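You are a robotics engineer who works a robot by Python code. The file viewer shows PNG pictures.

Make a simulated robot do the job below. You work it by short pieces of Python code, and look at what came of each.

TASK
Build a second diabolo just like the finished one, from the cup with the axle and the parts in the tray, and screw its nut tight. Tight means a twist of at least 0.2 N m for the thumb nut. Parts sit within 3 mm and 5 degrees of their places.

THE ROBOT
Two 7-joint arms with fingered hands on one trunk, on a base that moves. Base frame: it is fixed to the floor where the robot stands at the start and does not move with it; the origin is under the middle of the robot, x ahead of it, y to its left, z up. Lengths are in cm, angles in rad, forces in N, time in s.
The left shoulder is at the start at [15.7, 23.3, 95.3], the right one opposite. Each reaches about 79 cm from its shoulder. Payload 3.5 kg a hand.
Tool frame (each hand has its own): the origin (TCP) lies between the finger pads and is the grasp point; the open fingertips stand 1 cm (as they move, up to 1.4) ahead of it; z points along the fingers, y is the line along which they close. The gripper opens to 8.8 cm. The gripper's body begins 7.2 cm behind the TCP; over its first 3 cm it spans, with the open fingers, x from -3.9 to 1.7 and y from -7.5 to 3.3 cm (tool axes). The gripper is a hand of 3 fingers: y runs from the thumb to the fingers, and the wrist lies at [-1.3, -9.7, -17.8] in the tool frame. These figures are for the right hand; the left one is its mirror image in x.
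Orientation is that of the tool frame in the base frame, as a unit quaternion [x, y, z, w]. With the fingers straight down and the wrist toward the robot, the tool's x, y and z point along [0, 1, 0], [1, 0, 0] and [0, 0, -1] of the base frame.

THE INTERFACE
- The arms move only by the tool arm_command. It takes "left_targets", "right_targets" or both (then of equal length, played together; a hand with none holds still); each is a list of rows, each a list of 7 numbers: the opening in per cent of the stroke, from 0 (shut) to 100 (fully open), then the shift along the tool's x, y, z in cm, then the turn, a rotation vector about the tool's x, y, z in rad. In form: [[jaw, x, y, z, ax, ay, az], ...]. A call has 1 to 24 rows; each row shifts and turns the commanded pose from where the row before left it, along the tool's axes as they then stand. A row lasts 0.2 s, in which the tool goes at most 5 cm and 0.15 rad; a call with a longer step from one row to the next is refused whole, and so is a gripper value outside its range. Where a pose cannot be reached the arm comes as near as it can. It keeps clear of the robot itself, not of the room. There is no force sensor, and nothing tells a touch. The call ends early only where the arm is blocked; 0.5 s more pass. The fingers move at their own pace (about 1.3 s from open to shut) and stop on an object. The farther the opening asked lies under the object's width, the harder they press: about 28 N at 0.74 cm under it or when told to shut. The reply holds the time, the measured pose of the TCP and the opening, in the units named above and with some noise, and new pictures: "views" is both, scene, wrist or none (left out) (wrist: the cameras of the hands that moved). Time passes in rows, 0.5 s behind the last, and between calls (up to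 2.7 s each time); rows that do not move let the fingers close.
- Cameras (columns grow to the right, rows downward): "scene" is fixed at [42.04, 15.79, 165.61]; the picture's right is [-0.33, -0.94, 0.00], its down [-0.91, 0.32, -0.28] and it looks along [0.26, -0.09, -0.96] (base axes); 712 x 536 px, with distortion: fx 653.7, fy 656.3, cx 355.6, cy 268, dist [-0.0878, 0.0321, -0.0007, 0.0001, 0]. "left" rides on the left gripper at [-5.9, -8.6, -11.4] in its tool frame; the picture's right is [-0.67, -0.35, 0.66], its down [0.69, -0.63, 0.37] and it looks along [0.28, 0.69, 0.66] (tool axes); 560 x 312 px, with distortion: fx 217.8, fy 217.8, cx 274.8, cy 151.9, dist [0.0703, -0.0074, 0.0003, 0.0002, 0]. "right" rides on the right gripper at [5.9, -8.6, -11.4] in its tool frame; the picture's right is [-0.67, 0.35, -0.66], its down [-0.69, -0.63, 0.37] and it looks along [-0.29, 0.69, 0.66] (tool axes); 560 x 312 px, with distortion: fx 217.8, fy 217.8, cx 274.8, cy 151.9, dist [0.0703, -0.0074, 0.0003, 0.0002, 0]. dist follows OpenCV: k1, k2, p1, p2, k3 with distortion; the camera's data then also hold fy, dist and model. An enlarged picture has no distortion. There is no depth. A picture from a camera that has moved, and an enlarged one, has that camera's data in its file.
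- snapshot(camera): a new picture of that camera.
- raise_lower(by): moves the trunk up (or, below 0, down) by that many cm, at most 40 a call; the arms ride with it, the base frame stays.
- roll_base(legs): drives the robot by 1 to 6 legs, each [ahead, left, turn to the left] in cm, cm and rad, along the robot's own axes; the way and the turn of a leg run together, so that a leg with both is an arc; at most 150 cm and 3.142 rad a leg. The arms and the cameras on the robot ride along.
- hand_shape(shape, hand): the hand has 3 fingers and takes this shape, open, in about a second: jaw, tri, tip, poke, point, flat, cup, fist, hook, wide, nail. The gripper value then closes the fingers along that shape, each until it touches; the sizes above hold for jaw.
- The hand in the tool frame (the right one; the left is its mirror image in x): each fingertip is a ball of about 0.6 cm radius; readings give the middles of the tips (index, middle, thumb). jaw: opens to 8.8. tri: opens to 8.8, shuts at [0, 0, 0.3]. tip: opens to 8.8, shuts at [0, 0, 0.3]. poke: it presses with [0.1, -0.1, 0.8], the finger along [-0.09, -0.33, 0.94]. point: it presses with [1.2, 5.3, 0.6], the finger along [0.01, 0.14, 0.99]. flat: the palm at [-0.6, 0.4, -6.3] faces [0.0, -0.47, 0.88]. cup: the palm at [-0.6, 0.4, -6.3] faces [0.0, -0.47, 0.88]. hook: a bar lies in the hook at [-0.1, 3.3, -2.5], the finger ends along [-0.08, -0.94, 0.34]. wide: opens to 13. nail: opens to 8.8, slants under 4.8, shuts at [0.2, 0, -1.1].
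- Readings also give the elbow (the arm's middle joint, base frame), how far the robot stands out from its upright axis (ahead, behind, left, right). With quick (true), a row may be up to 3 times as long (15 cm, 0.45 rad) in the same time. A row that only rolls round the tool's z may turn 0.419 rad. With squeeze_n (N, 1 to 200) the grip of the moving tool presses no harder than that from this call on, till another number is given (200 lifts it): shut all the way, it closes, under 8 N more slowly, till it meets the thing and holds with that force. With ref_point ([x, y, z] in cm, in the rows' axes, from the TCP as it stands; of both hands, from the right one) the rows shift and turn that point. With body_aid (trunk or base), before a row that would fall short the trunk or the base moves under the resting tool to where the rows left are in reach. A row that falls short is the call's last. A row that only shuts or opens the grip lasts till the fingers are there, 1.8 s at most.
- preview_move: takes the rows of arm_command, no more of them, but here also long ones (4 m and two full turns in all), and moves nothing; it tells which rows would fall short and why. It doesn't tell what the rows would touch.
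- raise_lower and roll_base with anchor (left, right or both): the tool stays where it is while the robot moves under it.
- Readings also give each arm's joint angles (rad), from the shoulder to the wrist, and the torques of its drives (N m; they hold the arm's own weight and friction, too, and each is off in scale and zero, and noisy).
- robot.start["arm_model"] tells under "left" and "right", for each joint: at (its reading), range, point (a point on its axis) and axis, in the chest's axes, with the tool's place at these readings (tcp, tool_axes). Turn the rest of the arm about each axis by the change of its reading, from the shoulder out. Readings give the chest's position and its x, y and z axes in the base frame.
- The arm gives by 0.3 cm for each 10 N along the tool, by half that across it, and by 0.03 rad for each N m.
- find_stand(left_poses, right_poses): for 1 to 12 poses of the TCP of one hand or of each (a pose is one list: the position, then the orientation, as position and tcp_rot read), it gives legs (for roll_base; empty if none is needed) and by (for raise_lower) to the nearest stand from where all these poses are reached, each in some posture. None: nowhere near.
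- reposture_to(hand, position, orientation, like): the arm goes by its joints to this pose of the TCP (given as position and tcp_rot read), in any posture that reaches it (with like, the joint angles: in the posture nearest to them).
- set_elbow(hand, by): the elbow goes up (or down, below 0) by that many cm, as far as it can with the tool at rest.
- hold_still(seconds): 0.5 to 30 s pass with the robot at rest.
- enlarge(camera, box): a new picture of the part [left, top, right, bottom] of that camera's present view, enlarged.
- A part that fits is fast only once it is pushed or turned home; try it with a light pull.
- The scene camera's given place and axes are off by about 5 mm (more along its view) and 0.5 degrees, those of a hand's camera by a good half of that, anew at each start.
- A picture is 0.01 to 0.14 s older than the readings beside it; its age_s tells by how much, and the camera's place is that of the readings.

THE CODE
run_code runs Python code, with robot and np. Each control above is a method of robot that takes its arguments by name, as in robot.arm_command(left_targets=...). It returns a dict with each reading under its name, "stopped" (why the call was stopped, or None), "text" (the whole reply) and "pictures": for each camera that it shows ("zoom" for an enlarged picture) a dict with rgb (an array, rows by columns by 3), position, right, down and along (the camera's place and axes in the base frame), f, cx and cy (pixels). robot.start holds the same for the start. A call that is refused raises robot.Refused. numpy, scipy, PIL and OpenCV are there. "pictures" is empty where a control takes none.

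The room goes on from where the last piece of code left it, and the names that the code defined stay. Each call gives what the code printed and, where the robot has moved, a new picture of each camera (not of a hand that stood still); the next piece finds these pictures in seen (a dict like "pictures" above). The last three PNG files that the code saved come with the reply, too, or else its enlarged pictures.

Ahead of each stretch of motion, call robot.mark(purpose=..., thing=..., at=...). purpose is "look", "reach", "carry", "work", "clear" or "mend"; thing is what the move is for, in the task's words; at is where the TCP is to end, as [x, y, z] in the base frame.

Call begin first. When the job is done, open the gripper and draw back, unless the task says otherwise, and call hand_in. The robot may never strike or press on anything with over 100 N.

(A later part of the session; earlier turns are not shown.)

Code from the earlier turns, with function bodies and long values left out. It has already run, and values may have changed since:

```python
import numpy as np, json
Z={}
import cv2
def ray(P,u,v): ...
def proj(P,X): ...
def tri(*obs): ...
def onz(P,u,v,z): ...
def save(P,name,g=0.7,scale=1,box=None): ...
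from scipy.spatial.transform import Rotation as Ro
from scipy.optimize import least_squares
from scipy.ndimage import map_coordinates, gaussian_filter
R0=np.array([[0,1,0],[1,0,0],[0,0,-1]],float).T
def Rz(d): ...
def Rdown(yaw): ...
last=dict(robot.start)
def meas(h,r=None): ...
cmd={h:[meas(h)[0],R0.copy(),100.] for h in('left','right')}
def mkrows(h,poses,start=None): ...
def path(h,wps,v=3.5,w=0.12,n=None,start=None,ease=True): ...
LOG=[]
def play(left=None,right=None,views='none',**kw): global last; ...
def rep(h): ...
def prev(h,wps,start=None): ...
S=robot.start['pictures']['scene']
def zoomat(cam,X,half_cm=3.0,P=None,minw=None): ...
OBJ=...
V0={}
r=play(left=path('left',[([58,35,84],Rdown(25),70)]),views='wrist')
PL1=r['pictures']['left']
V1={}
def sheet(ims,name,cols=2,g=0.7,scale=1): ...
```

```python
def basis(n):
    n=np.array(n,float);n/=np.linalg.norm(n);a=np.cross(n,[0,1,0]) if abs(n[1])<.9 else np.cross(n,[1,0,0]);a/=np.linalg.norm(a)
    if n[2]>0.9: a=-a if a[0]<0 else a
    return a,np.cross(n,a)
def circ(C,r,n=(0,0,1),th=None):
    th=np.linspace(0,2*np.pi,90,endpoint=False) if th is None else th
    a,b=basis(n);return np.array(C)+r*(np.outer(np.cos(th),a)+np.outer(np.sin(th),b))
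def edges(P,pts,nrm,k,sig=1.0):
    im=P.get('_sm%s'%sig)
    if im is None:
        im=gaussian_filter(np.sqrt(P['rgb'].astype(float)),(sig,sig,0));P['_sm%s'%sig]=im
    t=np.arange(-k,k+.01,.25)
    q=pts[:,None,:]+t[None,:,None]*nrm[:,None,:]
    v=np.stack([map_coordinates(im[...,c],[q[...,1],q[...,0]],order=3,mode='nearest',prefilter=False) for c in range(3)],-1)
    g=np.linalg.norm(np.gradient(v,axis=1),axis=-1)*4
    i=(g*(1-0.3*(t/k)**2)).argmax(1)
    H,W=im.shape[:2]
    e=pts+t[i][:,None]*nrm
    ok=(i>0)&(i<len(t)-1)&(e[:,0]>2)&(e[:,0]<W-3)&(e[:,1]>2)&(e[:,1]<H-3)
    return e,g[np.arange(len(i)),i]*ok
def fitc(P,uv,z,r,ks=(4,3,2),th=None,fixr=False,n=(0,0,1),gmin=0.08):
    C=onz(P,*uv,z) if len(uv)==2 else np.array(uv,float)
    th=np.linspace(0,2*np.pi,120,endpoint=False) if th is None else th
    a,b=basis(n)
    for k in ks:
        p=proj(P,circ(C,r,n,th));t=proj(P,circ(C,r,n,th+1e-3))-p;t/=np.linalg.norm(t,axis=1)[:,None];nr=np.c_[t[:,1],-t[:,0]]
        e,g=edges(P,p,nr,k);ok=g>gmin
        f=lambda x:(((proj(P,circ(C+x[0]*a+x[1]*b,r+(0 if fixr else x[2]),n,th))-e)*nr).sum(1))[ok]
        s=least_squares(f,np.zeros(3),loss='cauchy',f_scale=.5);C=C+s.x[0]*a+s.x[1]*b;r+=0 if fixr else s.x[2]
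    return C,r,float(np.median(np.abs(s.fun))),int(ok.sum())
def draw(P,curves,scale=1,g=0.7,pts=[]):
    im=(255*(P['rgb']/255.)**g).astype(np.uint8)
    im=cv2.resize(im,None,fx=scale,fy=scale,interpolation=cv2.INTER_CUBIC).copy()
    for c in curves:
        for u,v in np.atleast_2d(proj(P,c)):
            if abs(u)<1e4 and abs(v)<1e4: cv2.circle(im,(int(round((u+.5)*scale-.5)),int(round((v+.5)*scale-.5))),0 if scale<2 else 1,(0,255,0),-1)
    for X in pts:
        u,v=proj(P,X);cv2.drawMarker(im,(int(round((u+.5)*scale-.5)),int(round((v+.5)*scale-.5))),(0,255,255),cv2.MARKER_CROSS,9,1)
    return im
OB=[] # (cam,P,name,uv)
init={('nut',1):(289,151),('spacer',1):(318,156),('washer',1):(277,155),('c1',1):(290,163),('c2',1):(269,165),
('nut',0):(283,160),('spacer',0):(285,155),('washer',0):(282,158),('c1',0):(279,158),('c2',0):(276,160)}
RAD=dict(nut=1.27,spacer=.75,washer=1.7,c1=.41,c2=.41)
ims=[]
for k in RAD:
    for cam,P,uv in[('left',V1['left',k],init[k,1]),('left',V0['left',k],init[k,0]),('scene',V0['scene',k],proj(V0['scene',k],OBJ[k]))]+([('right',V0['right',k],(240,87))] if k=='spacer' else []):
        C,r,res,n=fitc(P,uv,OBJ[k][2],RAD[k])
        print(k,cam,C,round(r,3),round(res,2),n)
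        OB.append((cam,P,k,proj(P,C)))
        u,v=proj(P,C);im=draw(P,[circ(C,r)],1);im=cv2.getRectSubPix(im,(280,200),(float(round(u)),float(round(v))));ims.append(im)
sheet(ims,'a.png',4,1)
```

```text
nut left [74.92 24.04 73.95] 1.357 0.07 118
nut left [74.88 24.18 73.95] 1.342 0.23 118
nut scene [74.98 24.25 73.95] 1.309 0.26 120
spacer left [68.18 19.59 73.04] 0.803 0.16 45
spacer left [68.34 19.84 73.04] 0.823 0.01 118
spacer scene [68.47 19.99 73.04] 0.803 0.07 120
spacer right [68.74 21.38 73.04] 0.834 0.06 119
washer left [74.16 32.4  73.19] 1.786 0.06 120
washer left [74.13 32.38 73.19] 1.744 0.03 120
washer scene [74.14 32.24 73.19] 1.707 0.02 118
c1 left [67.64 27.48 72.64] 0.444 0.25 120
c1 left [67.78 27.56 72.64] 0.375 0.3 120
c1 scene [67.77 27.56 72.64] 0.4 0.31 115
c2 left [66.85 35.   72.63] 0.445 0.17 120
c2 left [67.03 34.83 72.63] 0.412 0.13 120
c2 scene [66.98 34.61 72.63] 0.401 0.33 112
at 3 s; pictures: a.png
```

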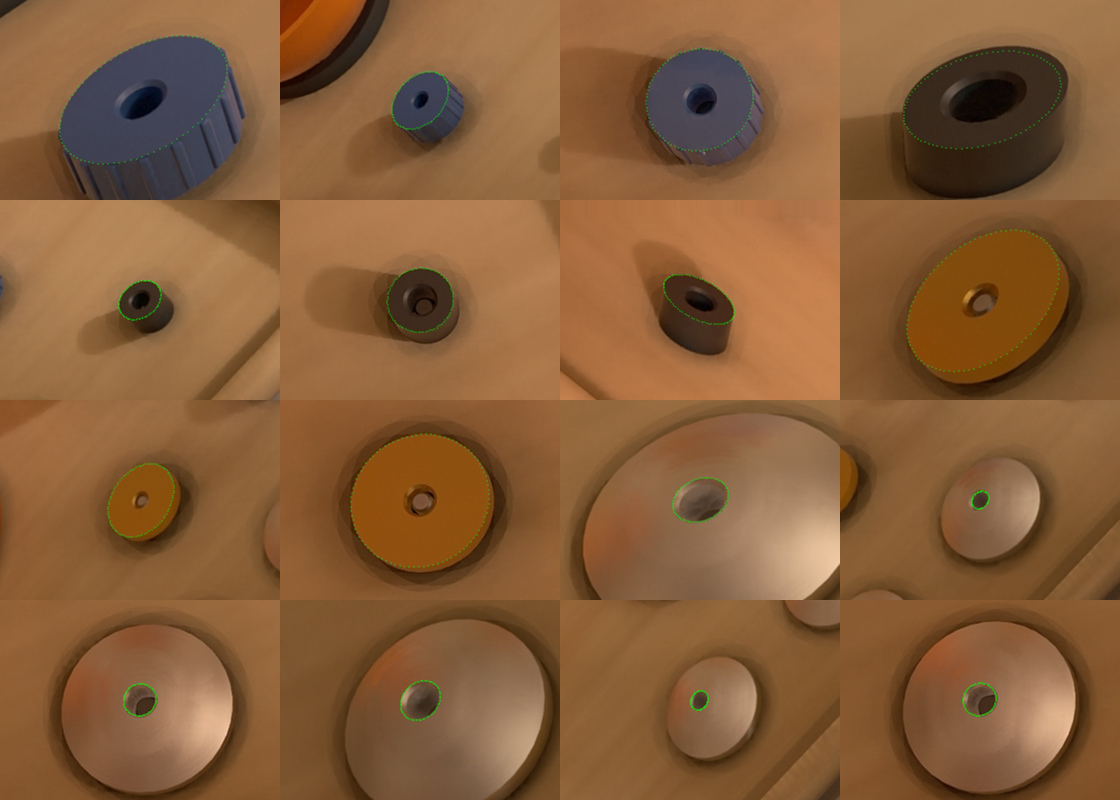

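```python
OB=[]
def addc(cam,P,name,uv,z,r,w=1.0,**kw):
    C,r2,res,n=fitc(P,uv,z,r,**kw)
    d=(C-P['position'])@P['along']
    OB.append(dict(cam=cam,P=P,name=name,uv=proj(P,C),rr=r2/d,w=w))
    print(name,cam,C,round(r2,3),round(res,2),n)
    u,v=proj(P,C);im=draw(P,[circ(C,r2)],1)
    return cv2.getRectSubPix(im,(300,240),(float(round(u)),float(round(v)))),C,r2
ims=[]
R1=dict(nut=(1.357,1.34,1.31),spacer=(.845,.823,.803,.834),washer=(1.786,1.744,1.707),c1=(.44,.42,.41),c2=(.44,.42,.41))
init['spacer',1]=(319,155)
for k in RAD:
    for i,(cam,P,uv) in enumerate([('left',V1['left',k],init[k,1]),('left',V0['left',k],init[k,0]),('scene',V0['scene',k],proj(V0['scene',k],OBJ[k]))]+([('right',V0['right',k],(240,87))] if k=='spacer' else [])):
        im,C,r=addc(cam,P,k,uv,OBJ[k][2],R1[k][i],ks=(3,2,2) if k[0]!='c' else (2,1.5),w=1 if k[0]!='c' else .4)
        if k[0]=='c':
            im,C,r=addc(cam,P,k+'rim',C-[0,0,.62],None,(2.2,2.16,2.11)[i],ks=(5,3,2));ims.append(im)
for cam,uv in[('left',(344,256)),('right',(192,251)),('scene',(346,327))]:
    im,C,r=addc(cam,V0[cam,'axle'],'foot',uv,78.4,.43,ks=(2,2),w=.4);ims.append(im)
sheet(ims,'a.png',3,1)
sheet([cv2.resize(cv2.getRectSubPix(V0[c,'axle']['rgb'],(60,60),uv),None,fx=8,fy=8,interpolation=cv2.INTER_CUBIC) for c,uv in[('left',(299.5,135.5)),('right',(268.5,143.5)),('scene',(351.5,251.5))]],'b.png',3)
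```

```text
nut left [74.92 24.04 73.95] 1.358 0.02 118
nut left [74.87 24.18 73.95] 1.344 0.22 118
nut scene [74.98 24.24 73.95] 1.31 0.23 119
spacer left [68.2  19.55 73.04] 0.846 0.06 117
spacer left [68.34 19.84 73.04] 0.822 0.03 118
spacer scene [68.41 19.88 73.04] 0.883 0.67 104
spacer right [68.74 21.38 73.04] 0.834 0.04 119
washer left [74.16 32.4  73.19] 1.786 0.01 120
washer left [74.13 32.38 73.19] 1.744 0.04 120
washer scene [74.14 32.24 73.19] 1.707 0.02 118
c1 left [67.64 27.48 72.64] 0.446 0.22 120
c1rim left [67.47 27.47 72.02] 2.241 0.12 120
c1 left [67.79 27.56 72.64] 0.382 0.32 120
c1rim left [67.65 27.57 72.02] 2.177 0.03 120
c1 scene [67.76 27.53 72.64] 0.398 0.23 119
c1rim scene [67.68 27.52 72.02] 2.118 0.01 120
c2 left [66.86 35.   72.63] 0.445 0.06 120
c2rim left [66.7  34.9  72.01] 2.242 0.1 120
c2 left [67.04 34.84 72.63] 0.418 0.09 113
c2rim left [66.87 34.77 72.01] 2.174 0.03 120
c2 scene [66.97 34.62 72.63] 0.397 0.21 109
c2rim scene [66.91 34.55 72.01] 2.118 0.04 120
foot left [68.63  3.27 78.4 ] 0.439 0.12 116
foot right [68.83  3.77 78.4 ] 0.433 0.14 115
foot scene [69.4   3.46 78.4 ] 0.431 0.16 119
at 3 s; pictures: a.png, b.png
```

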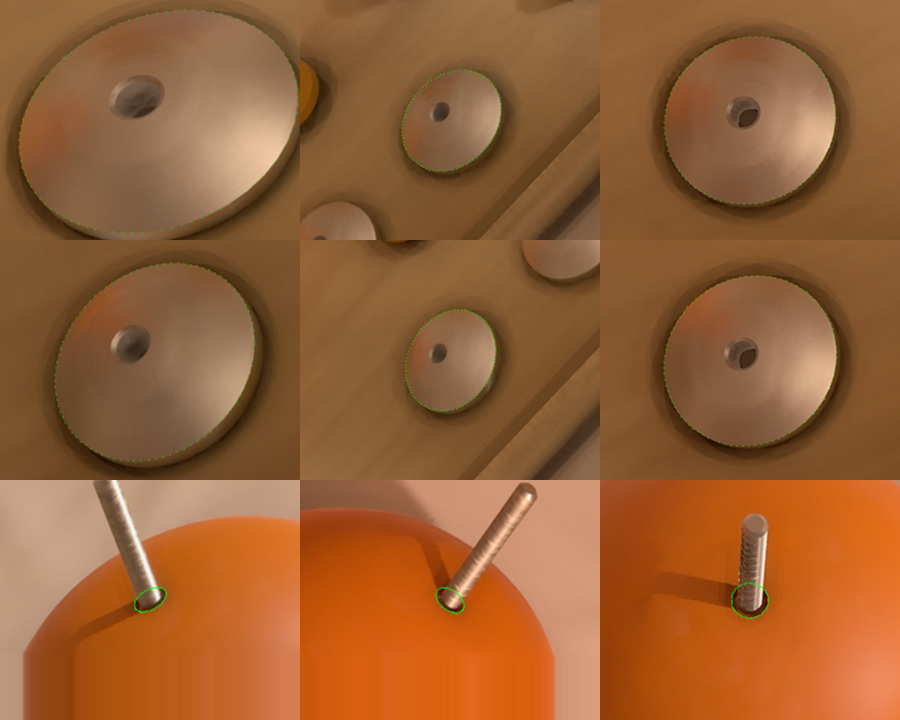

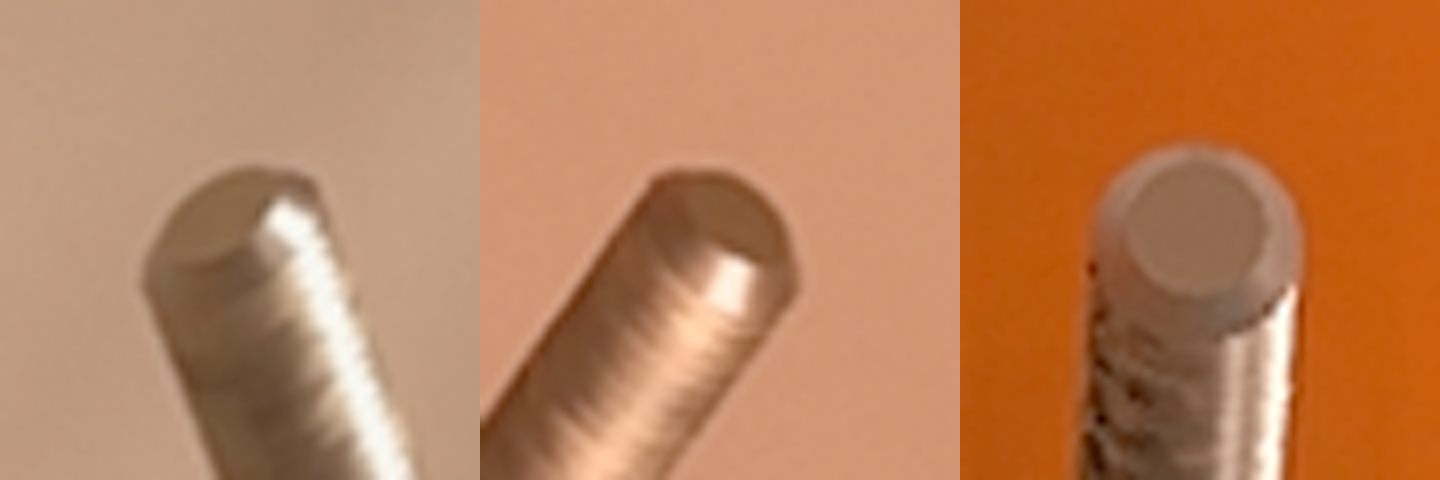

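```python
OB=[o for o in OB if not(o['name']=='spacer' and o['cam']=='scene')]
addc('scene',V0['scene','spacer'],'spacer',[68.47,19.99,73.04],None,.803,ks=(2,2))
for cam,uv in[('left',(296.8,132.4)),('right',(269.5,140.3)),('scene',(351.1,249.9))]:
    OB.append(dict(cam=cam,P=V0[cam,'axle'],name='axle',uv=np.array(uv),rr=None,w=1))
CAL={c:np.zeros(6) for c in('scene','left','right')}
def corr(P,x):
    A=np.array([P['right'],P['down'],P['along']],float).T
    U,_,Vt=np.linalg.svd(A);A=U@Vt
    A2=A@Ro.from_rotvec(x[3:]).as_matrix()
    Q=dict(P);Q.update(position=np.array(P['position'])+A@x[:3],right=A2[:,0],down=A2[:,1],along=A2[:,2]);return Q
PT={}
def BA(extra=None,verbose=True):
    names=sorted({o['name'] for o in OB});cams=list(CAL)
    keys=sorted({(o['cam'],)+tuple(np.round(o['P']['position'],0)) for o in OB if o['cam']!='scene'})
    X0=[];
    for n in names:
        os_=[o for o in OB if o['name']==n]
        X=PT[n][0] if n in PT else tri(*[(o['P'],*o['uv']) for o in os_])[0]
        rr=[o['rr']*((X-o['P']['position'])@o['P']['along']) for o in os_ if o['rr']]
        X0+=list(X)+[np.mean(rr) if rr else 0]
    x0=np.r_[np.concatenate([CAL[c] for c in cams]),X0,np.zeros(6*len(keys))]
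    def un(x):
        return {c:x[6*i:6*i+6] for i,c in enumerate(cams)},{n:(x[18+4*i:21+4*i],x[21+4*i]) for i,n in enumerate(names)},{k:x[18+4*len(names)+6*i:][:6] for i,k in enumerate(keys)}
    def f(x,det=False):
        cal,pt,nz=un(x);r=[]
        for o in OB:
            k=(o['cam'],)+tuple(np.round(o['P']['position'],0))
            Q=corr(o['P'],cal[o['cam']]+nz.get(k,0));X,rad=pt[o['name']]
            e=proj(Q,X)-o['uv'];d=(X-Q['position'])@Q['along']
            er=(rad/d-o['rr'])*Q['f'] if o['rr'] else 0
            r+=list(e*o['w']/.6)+[er*o['w']/.25]
            if det: print(o['name'],o['cam'],e,round(er,2))
        for c in cams:
            s=np.r_[.5,.5,1,[.009]*3] if c=='scene' else np.r_[.3,.3,.3,[.005]*3]
            r+=list(cal[c]/s)
        for k in keys: r+=list(nz[k]/np.r_[[.03]*3,[.0012]*3])
        for k in('c1','c2'):
            r+=list((pt[k][0]-pt[k+'rim'][0])[:2]/.01)
        r+=[(pt['c1rim'][0][2]-pt['c2rim'][0][2])/.01]+list((pt['axle'][0]-pt['foot'][0])[:2]/.03)
        r+=[pt[n][1]*1e-3 for n in names]
        if extra: r+=list(extra(cal,pt))
        return np.array(r)
    s=least_squares(f,x0,loss='soft_l1',x_scale='jac');cal,pt,nz=un(s.x)
    CAL.update(cal);PT.update(pt)
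    if verbose: f(s.x,True)
    cov=np.linalg.pinv(s.jac.T@s.jac);sd=np.sqrt(np.diag(cov))
    for c in cams: print(c,cal[c][:3],np.degrees(cal[c][3:]))
    for i,n in enumerate(names): print(n,pt[n][0],round(pt[n][1],3),'sd',sd[18+4*i:21+4*i])
    print('cost',s.cost,len(s.fun))
BA()
```

```text
spacer scene [68.47 19.99 73.04] 0.804 0.01 120
nut left [-0.08  0.05] 0.21
nut left [ 0.06 -0.02] -0.22
nut scene [ 0.07 -0.07] -0.14
spacer left [-0.02 -0.08] 0.01
spacer left [0.04 0.04] 0.07
spacer right [-0.06  0.08] -0.1
washer left [-0.02 -0.09] -0.0
washer left [0.25 0.03] 0.05
washer scene [-0.1   0.04] -0.02
c1 left [0.09 0.09] -0.64
c1rim left [ 0.01 -0.01] -0.03
c1 left [-0.97  0.16] 0.93
c1rim left [ 0.24 -0.16] 0.0
c1 scene [-0.45  1.04] 0.38
c1rim scene [-0.03 -0.08] 0.04
c2 left [-0.18  0.14] -0.41
c2rim left [0.11 0.1 ] -0.02
c2 left [-0.55  0.02] 0.09
c2rim left [-0.38 -0.03] 0.04
c2 scene [ 0.98 -0.14] 0.47
c2rim scene [-0.01 -0.03] 0.0
foot left [0.29 0.32] -0.11
foot right [-1.25 -0.81] 0.09
foot scene [ 0.02 -0.73] 0.01
spacer scene [-0.05  0.04] 0.02
axle left [-0.03  0.05] 0
axle right [0.22 0.04] 0
axle scene [0.06 0.1 ] 0
scene [ 0.17  0.41 -0.79] [-0.22 -0.03  0.24]
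left [-0.19 -0.    0.17] [-0.15  0.04  0.09]
right [0.1  0.16 0.07] [-0.09 -0.02 -0.2 ]
axle [68.65  3.56 83.63] 0.0 sd [0.28 0.24 0.3 ]
c1 [66.57 27.62 74.3 ] 0.403 sd [0.23 0.21 0.29]
c1rim [66.57 27.62 73.48] 2.1 sd [0.23 0.21 0.29]
c2 [65.83 34.58 74.31] 0.404 sd [0.22 0.2  0.29]
c2rim [65.83 34.58 73.48] 2.099 sd [0.22 0.2  0.29]
foot [68.65  3.55 78.33] 0.435 sd [0.29 0.25 0.33]
nut [73.96 24.38 74.87] 1.301 sd [0.25 0.22 0.29]
spacer [67.38 20.16 74.27] 0.799 sd [0.24 0.22 0.29]
washer [73.12 32.34 74.27] 1.697 sd [0.24 0.21 0.29]
cost 6.980192450004368 136
at 3 s; pictures: none, as the robot has not moved
```

```python
def C_(P,cam): return corr(P,CAL[cam])
def fitz(P,C,r,th,k=(4,2,2),freer=False):
    C=np.array(C,float)
    for kk in k:
        p=proj(P,circ(C,r,th=th));t=proj(P,circ(C,r,th=th+1e-3))-p;t/=np.linalg.norm(t,axis=1)[:,None];nr=np.c_[t[:,1],-t[:,0]]
        e,g=edges(P,p,nr,kk);ok=g>.05
        s=least_squares(lambda x:((proj(P,circ(C+[0,0,x[0]],r,th=th))-e)*nr).sum(1)[ok],[0.],loss='cauchy',f_scale=.5);C[2]+=s.x[0]
    return C
ims=[]
for k,nm,r,h in[('spacer','spacer',.8,1.2),('c1','c1rim',2.1,.38),('c2','c2rim',2.1,.38),('washer','washer',1.7,.5),('nut','nut',1.3,1.5)]:
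    P=C_(V1['left',k],'left');X=PT[nm][0];d=P['position']-X;a0=np.arctan2(d[1],d[0]);th=a0+np.linspace(-1,1,40)
    C=fitz(P,X-[0,0,h],r,th);print(k,C,X[2]-C[2]);ims.append(draw(P,[circ(C,r,th=th)]))
sheet(ims,'a.png',2,1)
p,R=meas('left');tips=[p+R@t for t in np.array(last['left_fingertips'])]
ims=[];TZ=[]
for X in[(tips[0]+tips[1])/2,tips[2]]:
    P=zoomat('left',X,1.5);TZ.append(P);P=C_(P,'left')
    ims.append(draw(P,[circ(t,.6,n=t-P['position']) for t in tips],2,.5))
sheet(ims,'b.png',1,1)
P=zoomat('scene',p,6);TZ.append(P);P=C_(P,'scene');save(draw(P,[circ(t,.6,n=t-P['position']) for t in tips],2,.5),'c.png',1)
```

```text
spacer [67.38 20.16 73.05] 1.2188481871627204
c1 [66.57 27.62 73.08] 0.4020905703258393
c2 [65.83 34.58 73.1 ] 0.37916130443362306
washer [73.12 32.34 73.75] 0.5138178806566742
nut [73.96 24.38 73.35] 1.52142242386617
at 3 s; pictures: a.png, b.png, c.png
```

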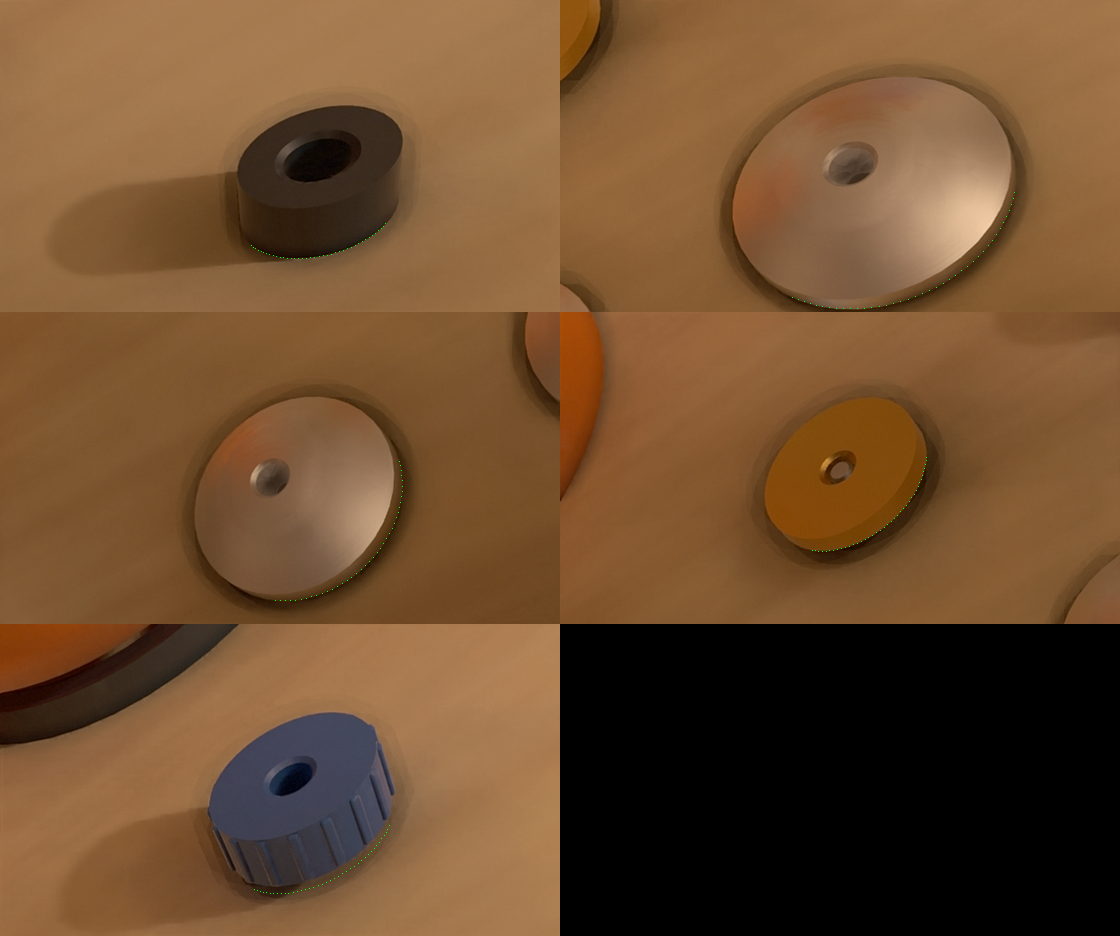

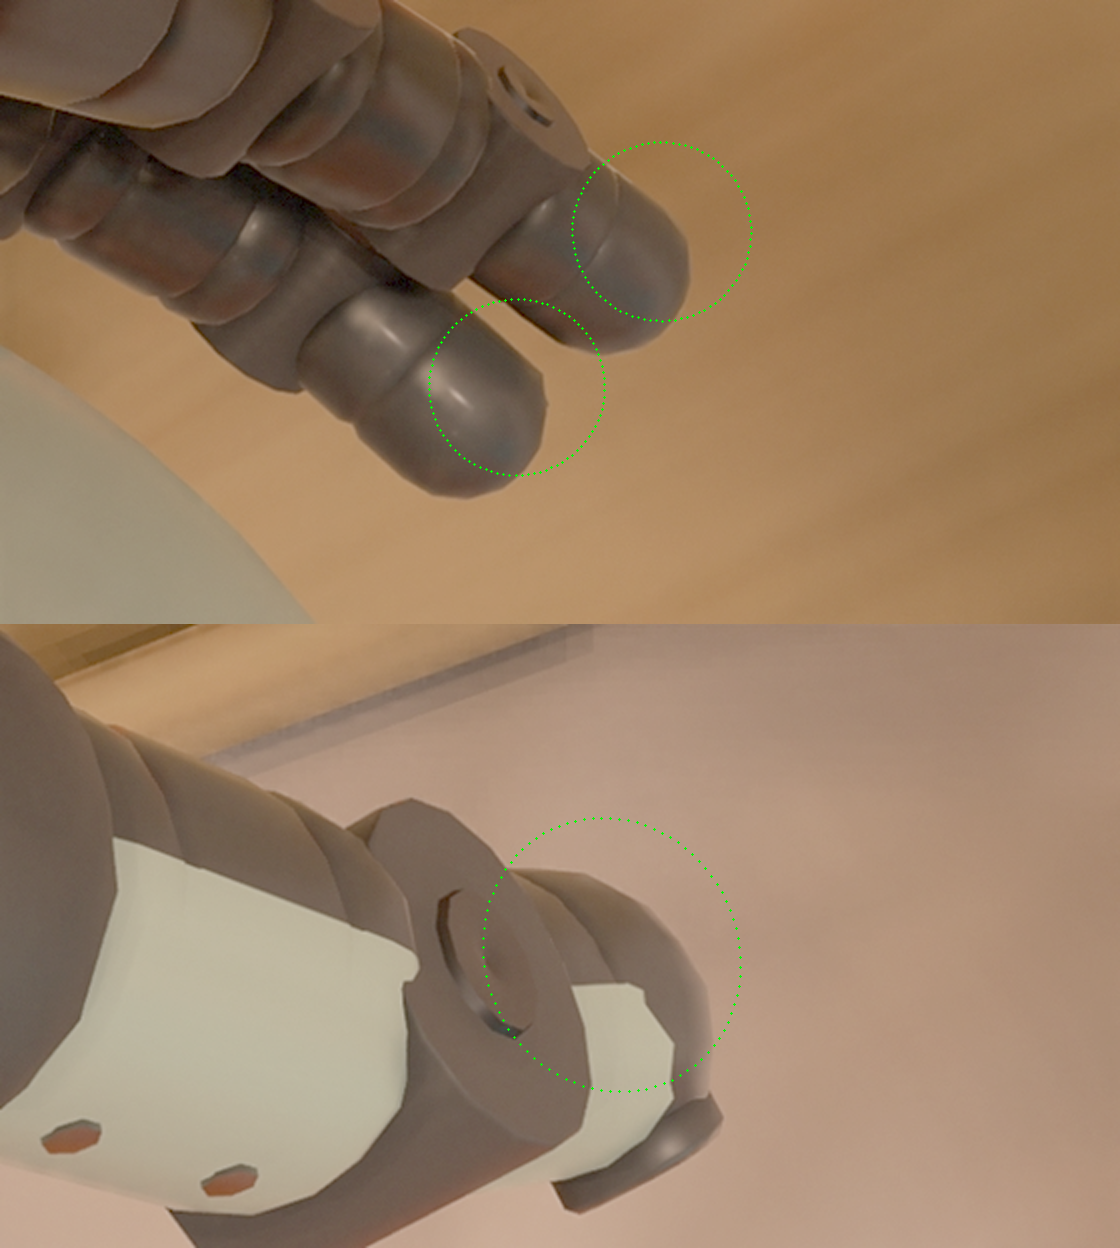

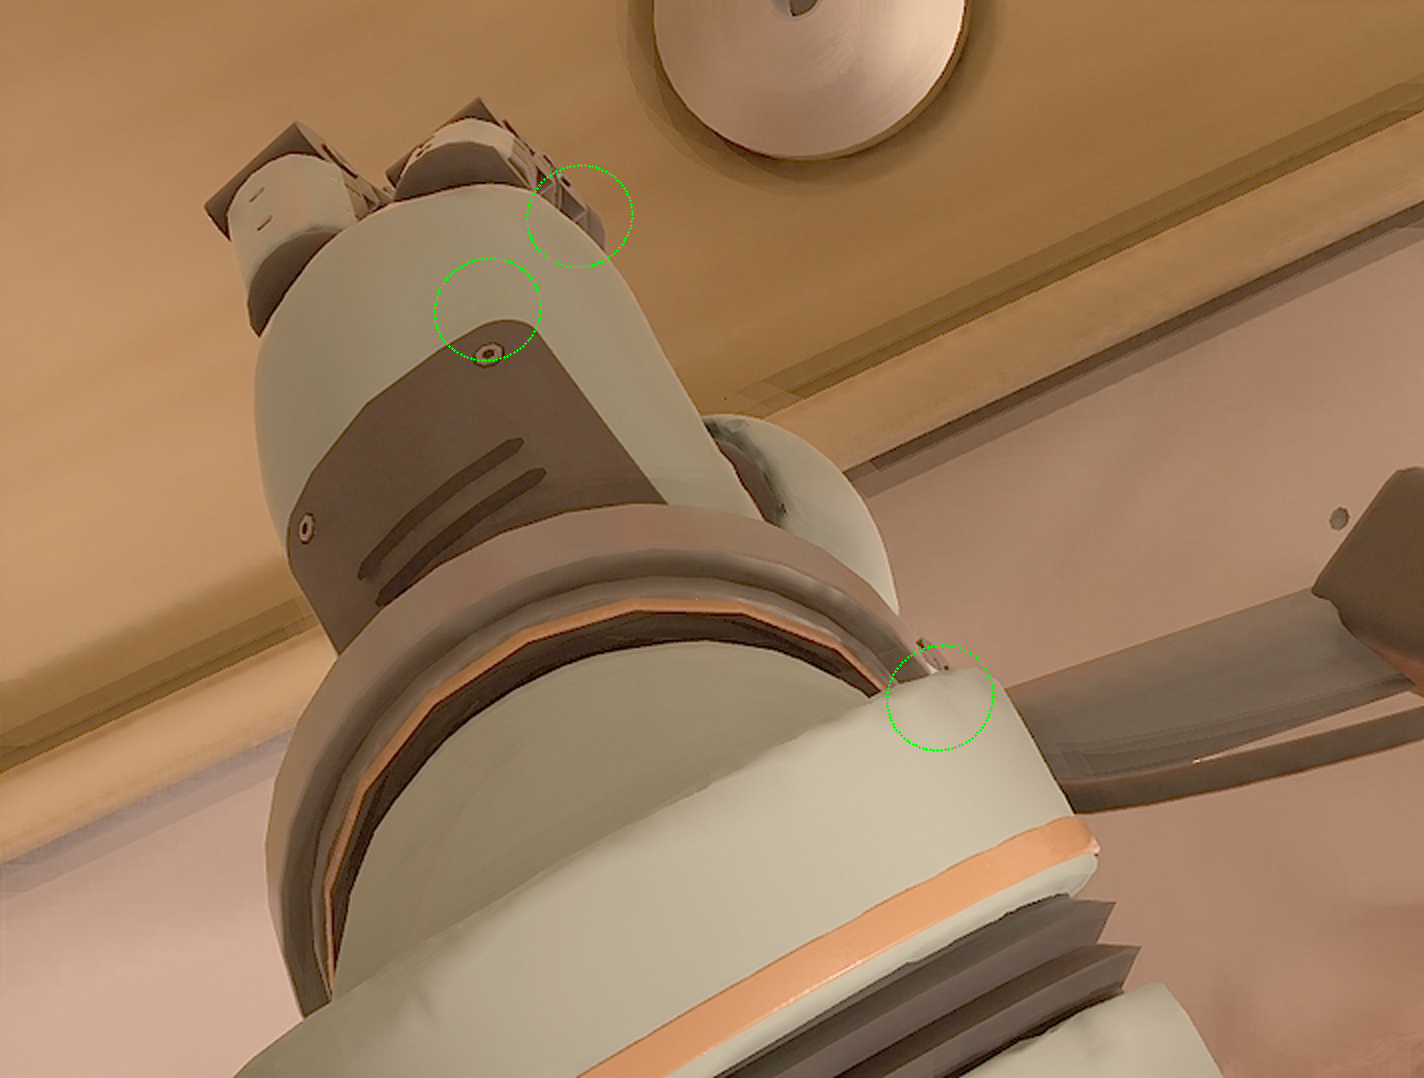

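```python
robot.mark(purpose='reach',thing='first cone washer',at=[65.8,34.6,74.0])
r=play(left=path('left',[([65.8,34.8,78.5],Rdown(-30),62)]))
V2={}
for k in ['nut','spacer','washer','c1','c2']:
    P=robot.snapshot(camera='left')['pictures']['left']
    print(k,proj(C_(P,'left'),PT[k][0]))
V2['c2']=zoomat('left',PT['c2rim'][0],2.6);V2['c1']=zoomat('left',PT['c1rim'][0],2.6)
sheet([draw(C_(V2[k],'left'),[circ(*PT[k+'rim']),circ(*PT[k])]) for k in V2],'a.png',2,1)
```

```text
left p [65.72 34.65 78.67] err [-0.08 -0.15  0.17] rot err deg [-0.06  0.1  -0.1 ] gap 5.38 
  tips [[-0.48, 3.27, 0.38], [0.84, 3.19, 0.26], [0.04, -3.39, 0.16]] 
  q [1.169, 1.365, -0.496, 1.553, 1.901, -1.337, 0.26] elbow [30.94, 49.36, 91.47]
nut [296.37  89.45]
spacer [370.2   50.63]
washer [276.04 157.87]
c1 [346.14 125.22]
c2 [322.1  203.06]
at 5 s; pictures: scene, left, a.png
```

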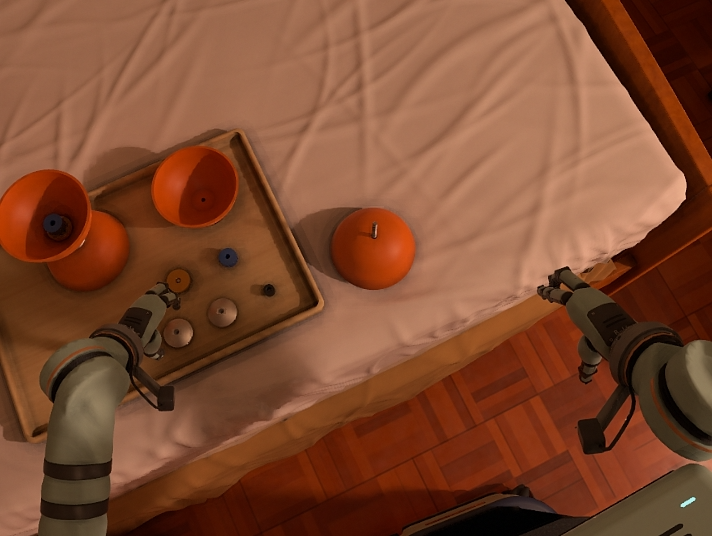

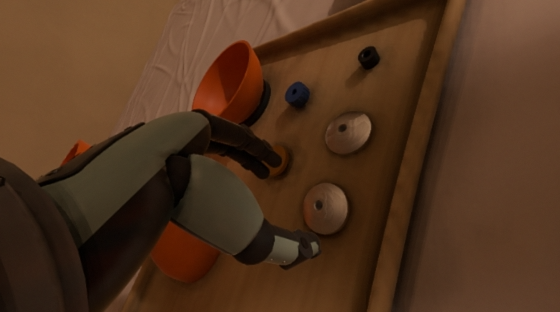

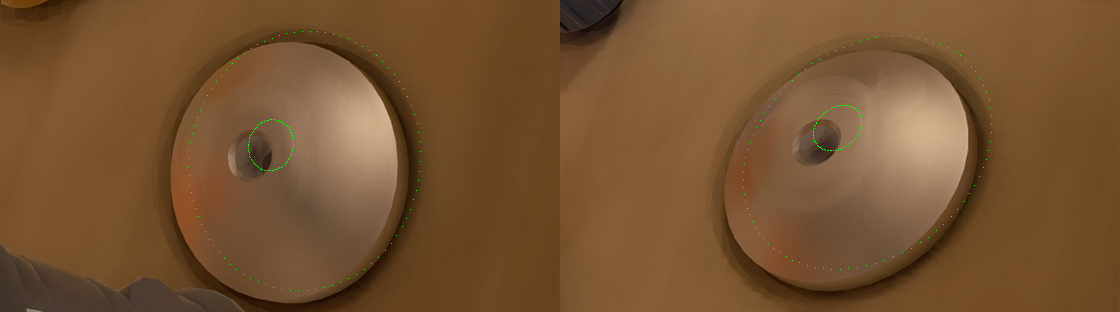

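```python
for k in['nut','spacer']: V2[k]=zoomat('left',PT[k][0],2)
def obs(cam,P,name,duv=(0,0),w=1,ks=(5,3,2),**kw):
    Q=C_(P,cam);X,r=PT[name]
    C,r2,res,n=fitc(Q,proj(Q,X)+duv,X[2],r,ks=ks,**kw)
    d=(C-Q['position'])@Q['along']
    OB.append(dict(cam=cam,P=P,name=name,uv=proj(Q,C),rr=r2/d,w=w));print(name,C,round(r2,3),round(res,2),n)
    return draw(Q,[circ(C,r2)])
ims=[obs('left',V2['c2'],'c2rim',(-21,11)),obs('left',V2['c1'],'c1rim',(-21,14)),obs('left',V2['c2'],'c2',(-21,11),.4,(3,2)),obs('left',V2['c1'],'c1',(-21,14),.4,(3,2))]
ims+=[obs('left',V2['nut'],'nut',(-19,15),ks=(6,4,2)),obs('left',V2['spacer'],'spacer',(-21,17),ks=(6,4,2))]
sheet(ims,'a.png',2,1)
```

```text
c2rim [66.11 34.88 73.48] 2.104 0.02 120
c1rim [66.84 27.91 73.48] 2.101 0.01 120
c2 [66.11 34.88 74.31] 0.407 0.3 120
c1 [66.84 27.91 74.3 ] 0.415 0.12 120
nut [74.23 24.66 74.87] 1.297 0.04 118
spacer [67.63 20.45 74.27] 0.798 0.02 118
at 5 s; pictures: a.png
```

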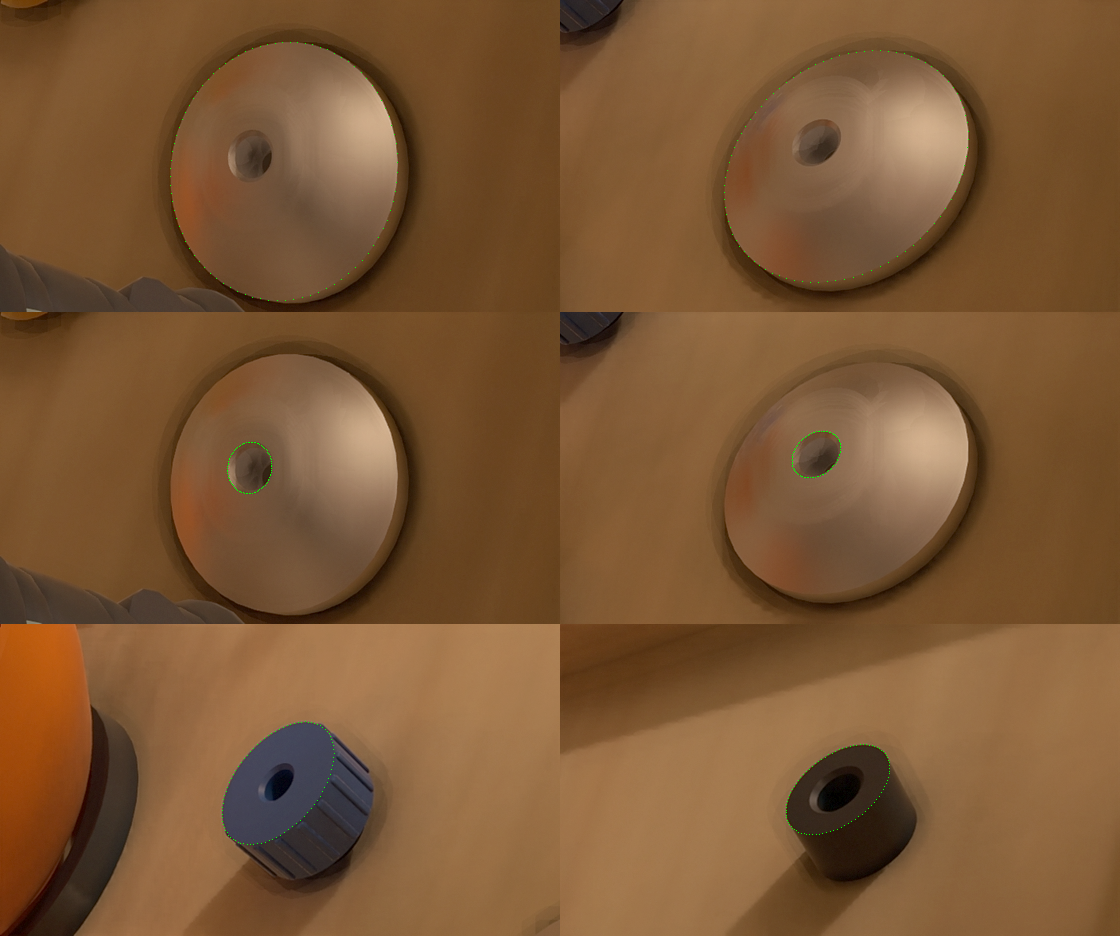

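```python
BA(verbose=False)
def still():
    return robot.snapshot(camera='scene')
s=[still() for i in range(6)]
print(s[0].keys())
```

```text
scene [ 0.22  0.21 -0.9 ] [-0.09 -0.08  0.15]
left [-0.06 -0.31  0.29] [-0.19 -0.17 -0.02]
right [0.27 0.09 0.21] [-0.09  0.1  -0.14]
axle [69.1   3.44 83.55] 0.0 sd [0.13 0.08 0.31]
c1 [66.99 27.56 74.22] 0.411 sd [0.07 0.07 0.3 ]
c1rim [66.99 27.57 73.41] 2.106 sd [0.07 0.07 0.3 ]
c2 [66.23 34.55 74.24] 0.407 sd [0.07 0.07 0.3 ]
c2rim [66.23 34.55 73.41] 2.107 sd [0.07 0.07 0.3 ]
foot [69.1   3.42 78.24] 0.436 sd [0.13 0.09 0.33]
nut [74.4  24.33 74.82] 1.303 sd [0.08 0.08 0.3 ]
spacer [67.8  20.08 74.2 ] 0.801 sd [0.08 0.07 0.3 ]
washer [73.54 32.31 74.22] 1.703 sd [0.08 0.08 0.3 ]
cost 9.813633547452774 160
dict_keys(['stopped', 'text', 'taken', 'pictures'])
at 5 s; pictures: none, as the robot has not moved
```

```python
p,R=meas('left');tips=[p+R@t for t in np.array(last['left_fingertips'])]
ims=[];TZ2=[]
for X in[(tips[0]+tips[1])/2,tips[2]]:
    P=zoomat('left',X,1.5);TZ2.append(P);P=C_(P,'left')
    ims.append(draw(P,[circ(t,.6,n=t-P['position']) for t in tips],2,.5))
sheet(ims,'b.png',1,1)
P=zoomat('scene',p,6);TZ2.append(P);P=C_(P,'scene');save(draw(P,[circ(t,.6,n=t-P['position']) for t in tips],2,.5),'c.png',1)
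Pr=robot.snapshot(camera='right')['pictures']['right'];print(proj(Pr,p))
print([s_['pictures']['left']['position'] for s_ in [robot.snapshot(camera='left') for i in range(3)]])
```

```text
[ -26.11 -123.24]
[array([55.65, 34.03, 90.17]), array([55.65, 34.03, 90.17]), array([55.65, 34.03, 90.17])]
at 5 s; pictures: b.png, c.png
```

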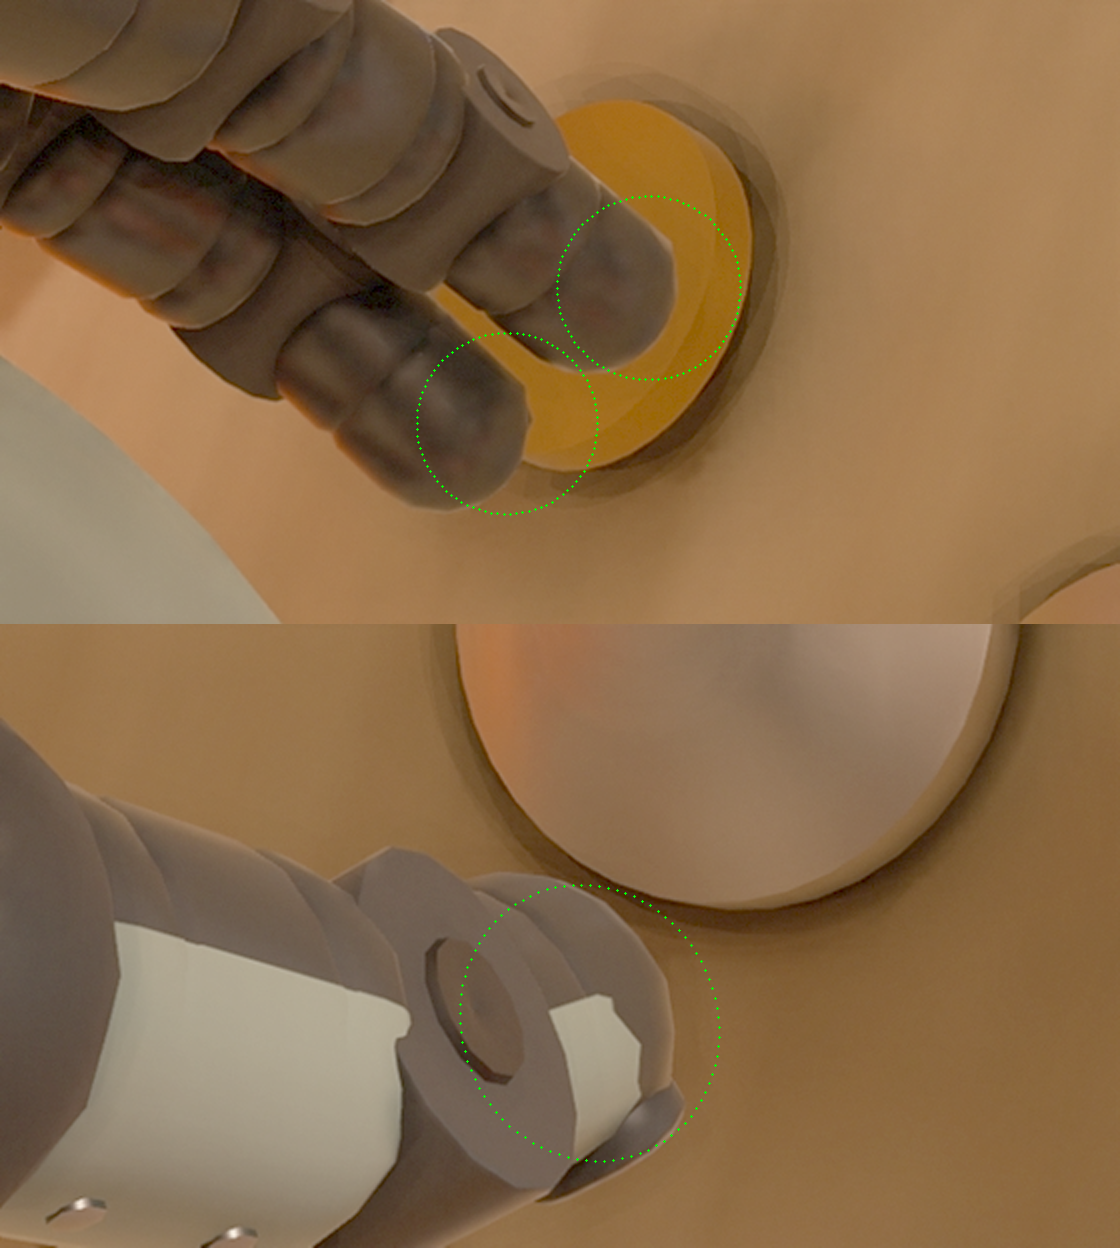

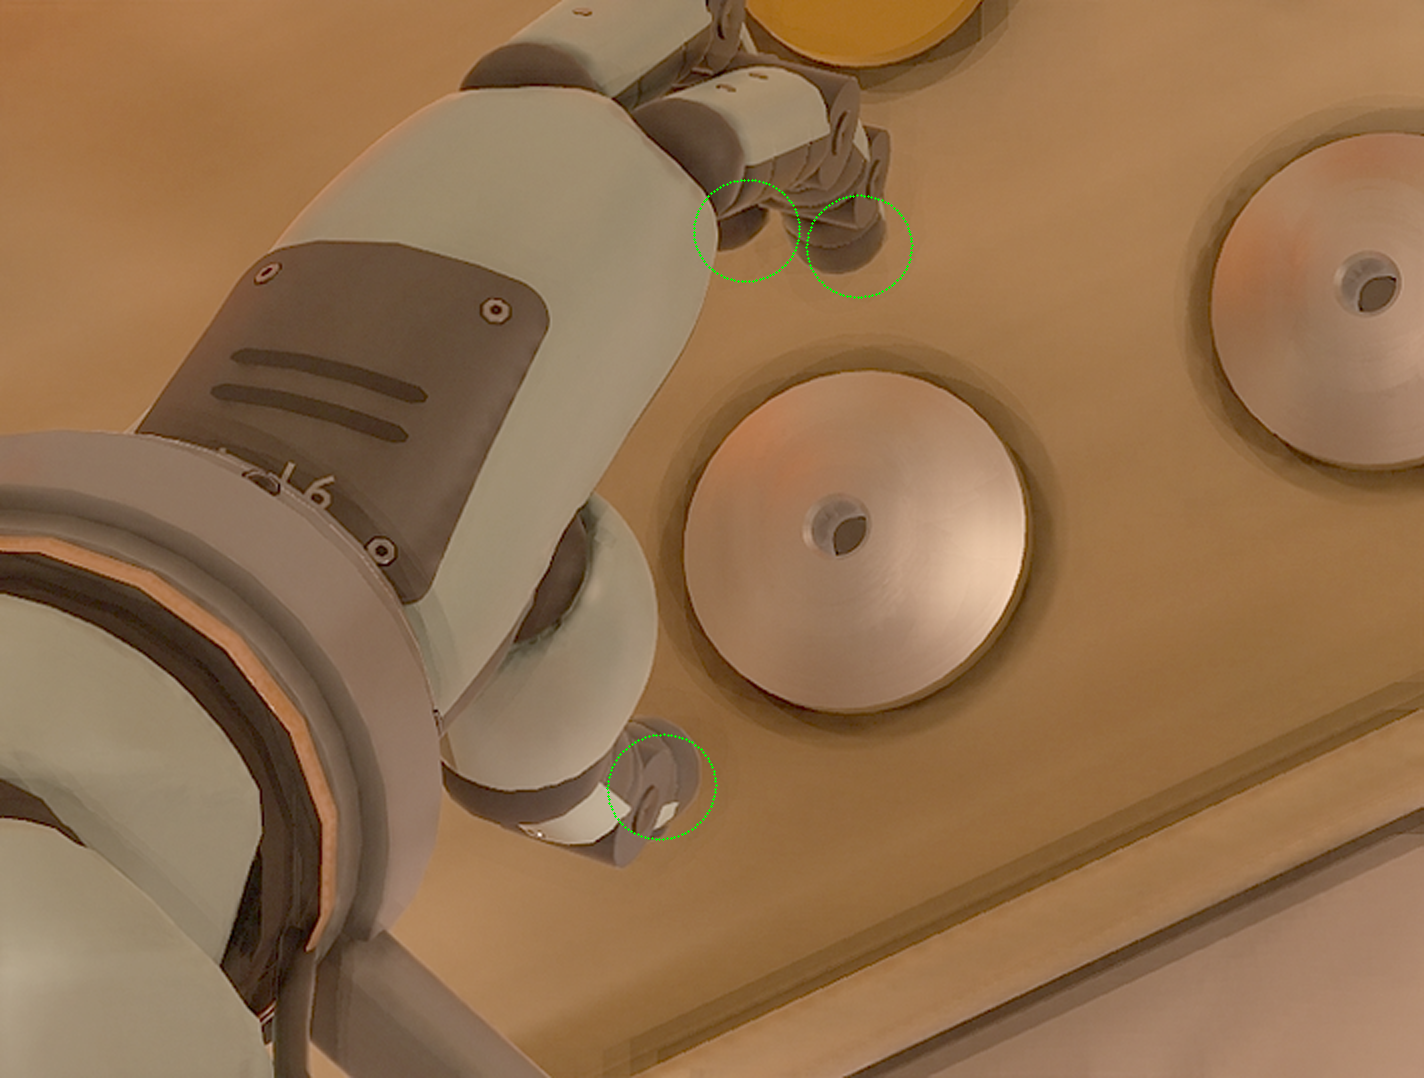

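```python
A,B,S_=C_(TZ2[0],'left'),C_(TZ2[1],'left'),C_(TZ2[2],'scene')
h=lambda u,v:((u+.5)/2-.5,(v+.5)/2-.5)
for n,o,t in[('index',((A,*h(590,285)),(S_,*h(836,223))),0),('middle',((A,*h(444,425)),(S_,*h(722,200))),1),('thumb',((B,*h(545,380)),(S_,*h(649,768))),2)]:
    X,e=tri(*o);print(n,X,e,'tool',R.T@(X-p),'reading',last['left_fingertips'][t])
print('cone in tool',R.T@(PT['c2rim'][0]-p))
```

```text
index [68.6  32.73 78.5 ] [0.0, 0.0] tool [-0.21  3.45  0.16] reading [-0.48, 3.27, 0.38]
middle [69.32 33.95 78.53] [0.02, 0.02] tool [1.2  3.47 0.13] reading [0.84, 3.19, 0.26]
thumb [63.07 36.46 78.48] [0.02, 0.02] tool [ 0.24 -3.2   0.2 ] reading [0.04, -3.39, 0.16]
cone in tool [0.18 0.5  5.26]
at 5 s; pictures: none, as the robot has not moved
```

```python
def rel(h,d,j=None,rv=(0,0,0)):
    p,R,j0=cmd[h];return (p+R@np.array(d,float),R@Ro.from_rotvec(rv).as_matrix(),j0 if j is None else j)
print(last['right_position'],last['right_fingertips'])
r=play(left=path('left',[rel('left',[-.24,.33,2.5]),rel('left',[-.24,.33,4.88])],v=1.5))
def fit3(P,C,r,n=(0,0,1),ks=(6,3,2),th=None,freen=True,gmin=.08,extra=None):
    """fit centre (3d) and normal of a circle of known radius"""
    C=np.array(C,float);n=np.array(n,float);n/=np.linalg.norm(n)
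    th=np.linspace(0,2*np.pi,180,endpoint=False) if th is None else th
    a,b=basis(n);L=r*(np.outer(np.cos(th),a)+np.outer(np.sin(th),b));T=r*(np.outer(-np.sin(th),a)+np.outer(np.cos(th),b))
    x=np.zeros(5)
    def M(x): return Ro.from_rotvec(x[3]*a+x[4]*b).as_matrix()
    for k in ks:
        pts=C+x[:3]+L@M(x).T;p=proj(P,pts);t=proj(P,pts+1e-3*T@M(x).T)-p;t/=np.linalg.norm(t,axis=1)[:,None];nr=np.c_[t[:,1],-t[:,0]]
        e,g=edges(P,p,nr,k);ok=g>gmin
        s=least_squares(lambda x:np.r_[((proj(P,C+x[:3]+L@M(x).T)-e)*nr).sum(1)[ok],x[3:]*(3 if freen else 1e4)],x,loss='cauchy',f_scale=.4 if k<4 else 1.5);x=s.x
    return C+x[:3],M(x)@n,float(np.median(np.abs(s.fun))),int((np.abs(s.fun[:-2])<.5).sum())
P=zoomat('left',PT['c2rim'][0],3.2);Q=C_(P,'left');p,R=meas('left')
C,n,res,k=fit3(Q,PT['c2rim'][0],2.1,ks=(10,6,3,2),freen=False);print(C,n,res,k,'tool',R.T@(C-p))
save(draw(Q,[circ(C,2.1,n)],2,.55),'a.png',1)
save(zoomat('scene',p,5),'b.png',.6)
print(last['left_joint torques'],LOG[-2]['left_joint torques'])
```

```text
[45.79, -9.21, 98.06] [[0.5, 4.85, 0.26], [-0.86, 4.99, 0.36], [0.01, -5.01, 0.08]]
left p [65.9  34.39 73.71] err [-0.07 -0.04  0.09] rot err deg [ 0.06 -0.1   0.1 ] gap 5.38 
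  tips [[-0.48, 3.27, 0.38], [0.84, 3.19, 0.26], [0.04, -3.39, 0.16]] 
  q [1.08, 1.312, -0.504, 1.553, 1.799, -1.229, 0.215] elbow [30.68, 48.97, 89.14]
[66.08 34.39 73.32] [-0. -0.  1.] 0.004210149423088757 161 tool [0.09 0.15 0.39]
[7.46, 8.21, 4.7, 0.42, 0.05, -0.06, 0.01] [9.25, 9.89, 6.29, 0.67, 0.08, 0.42, 0.08]
at 7 s; pictures: scene, left, a.png, b.png
```

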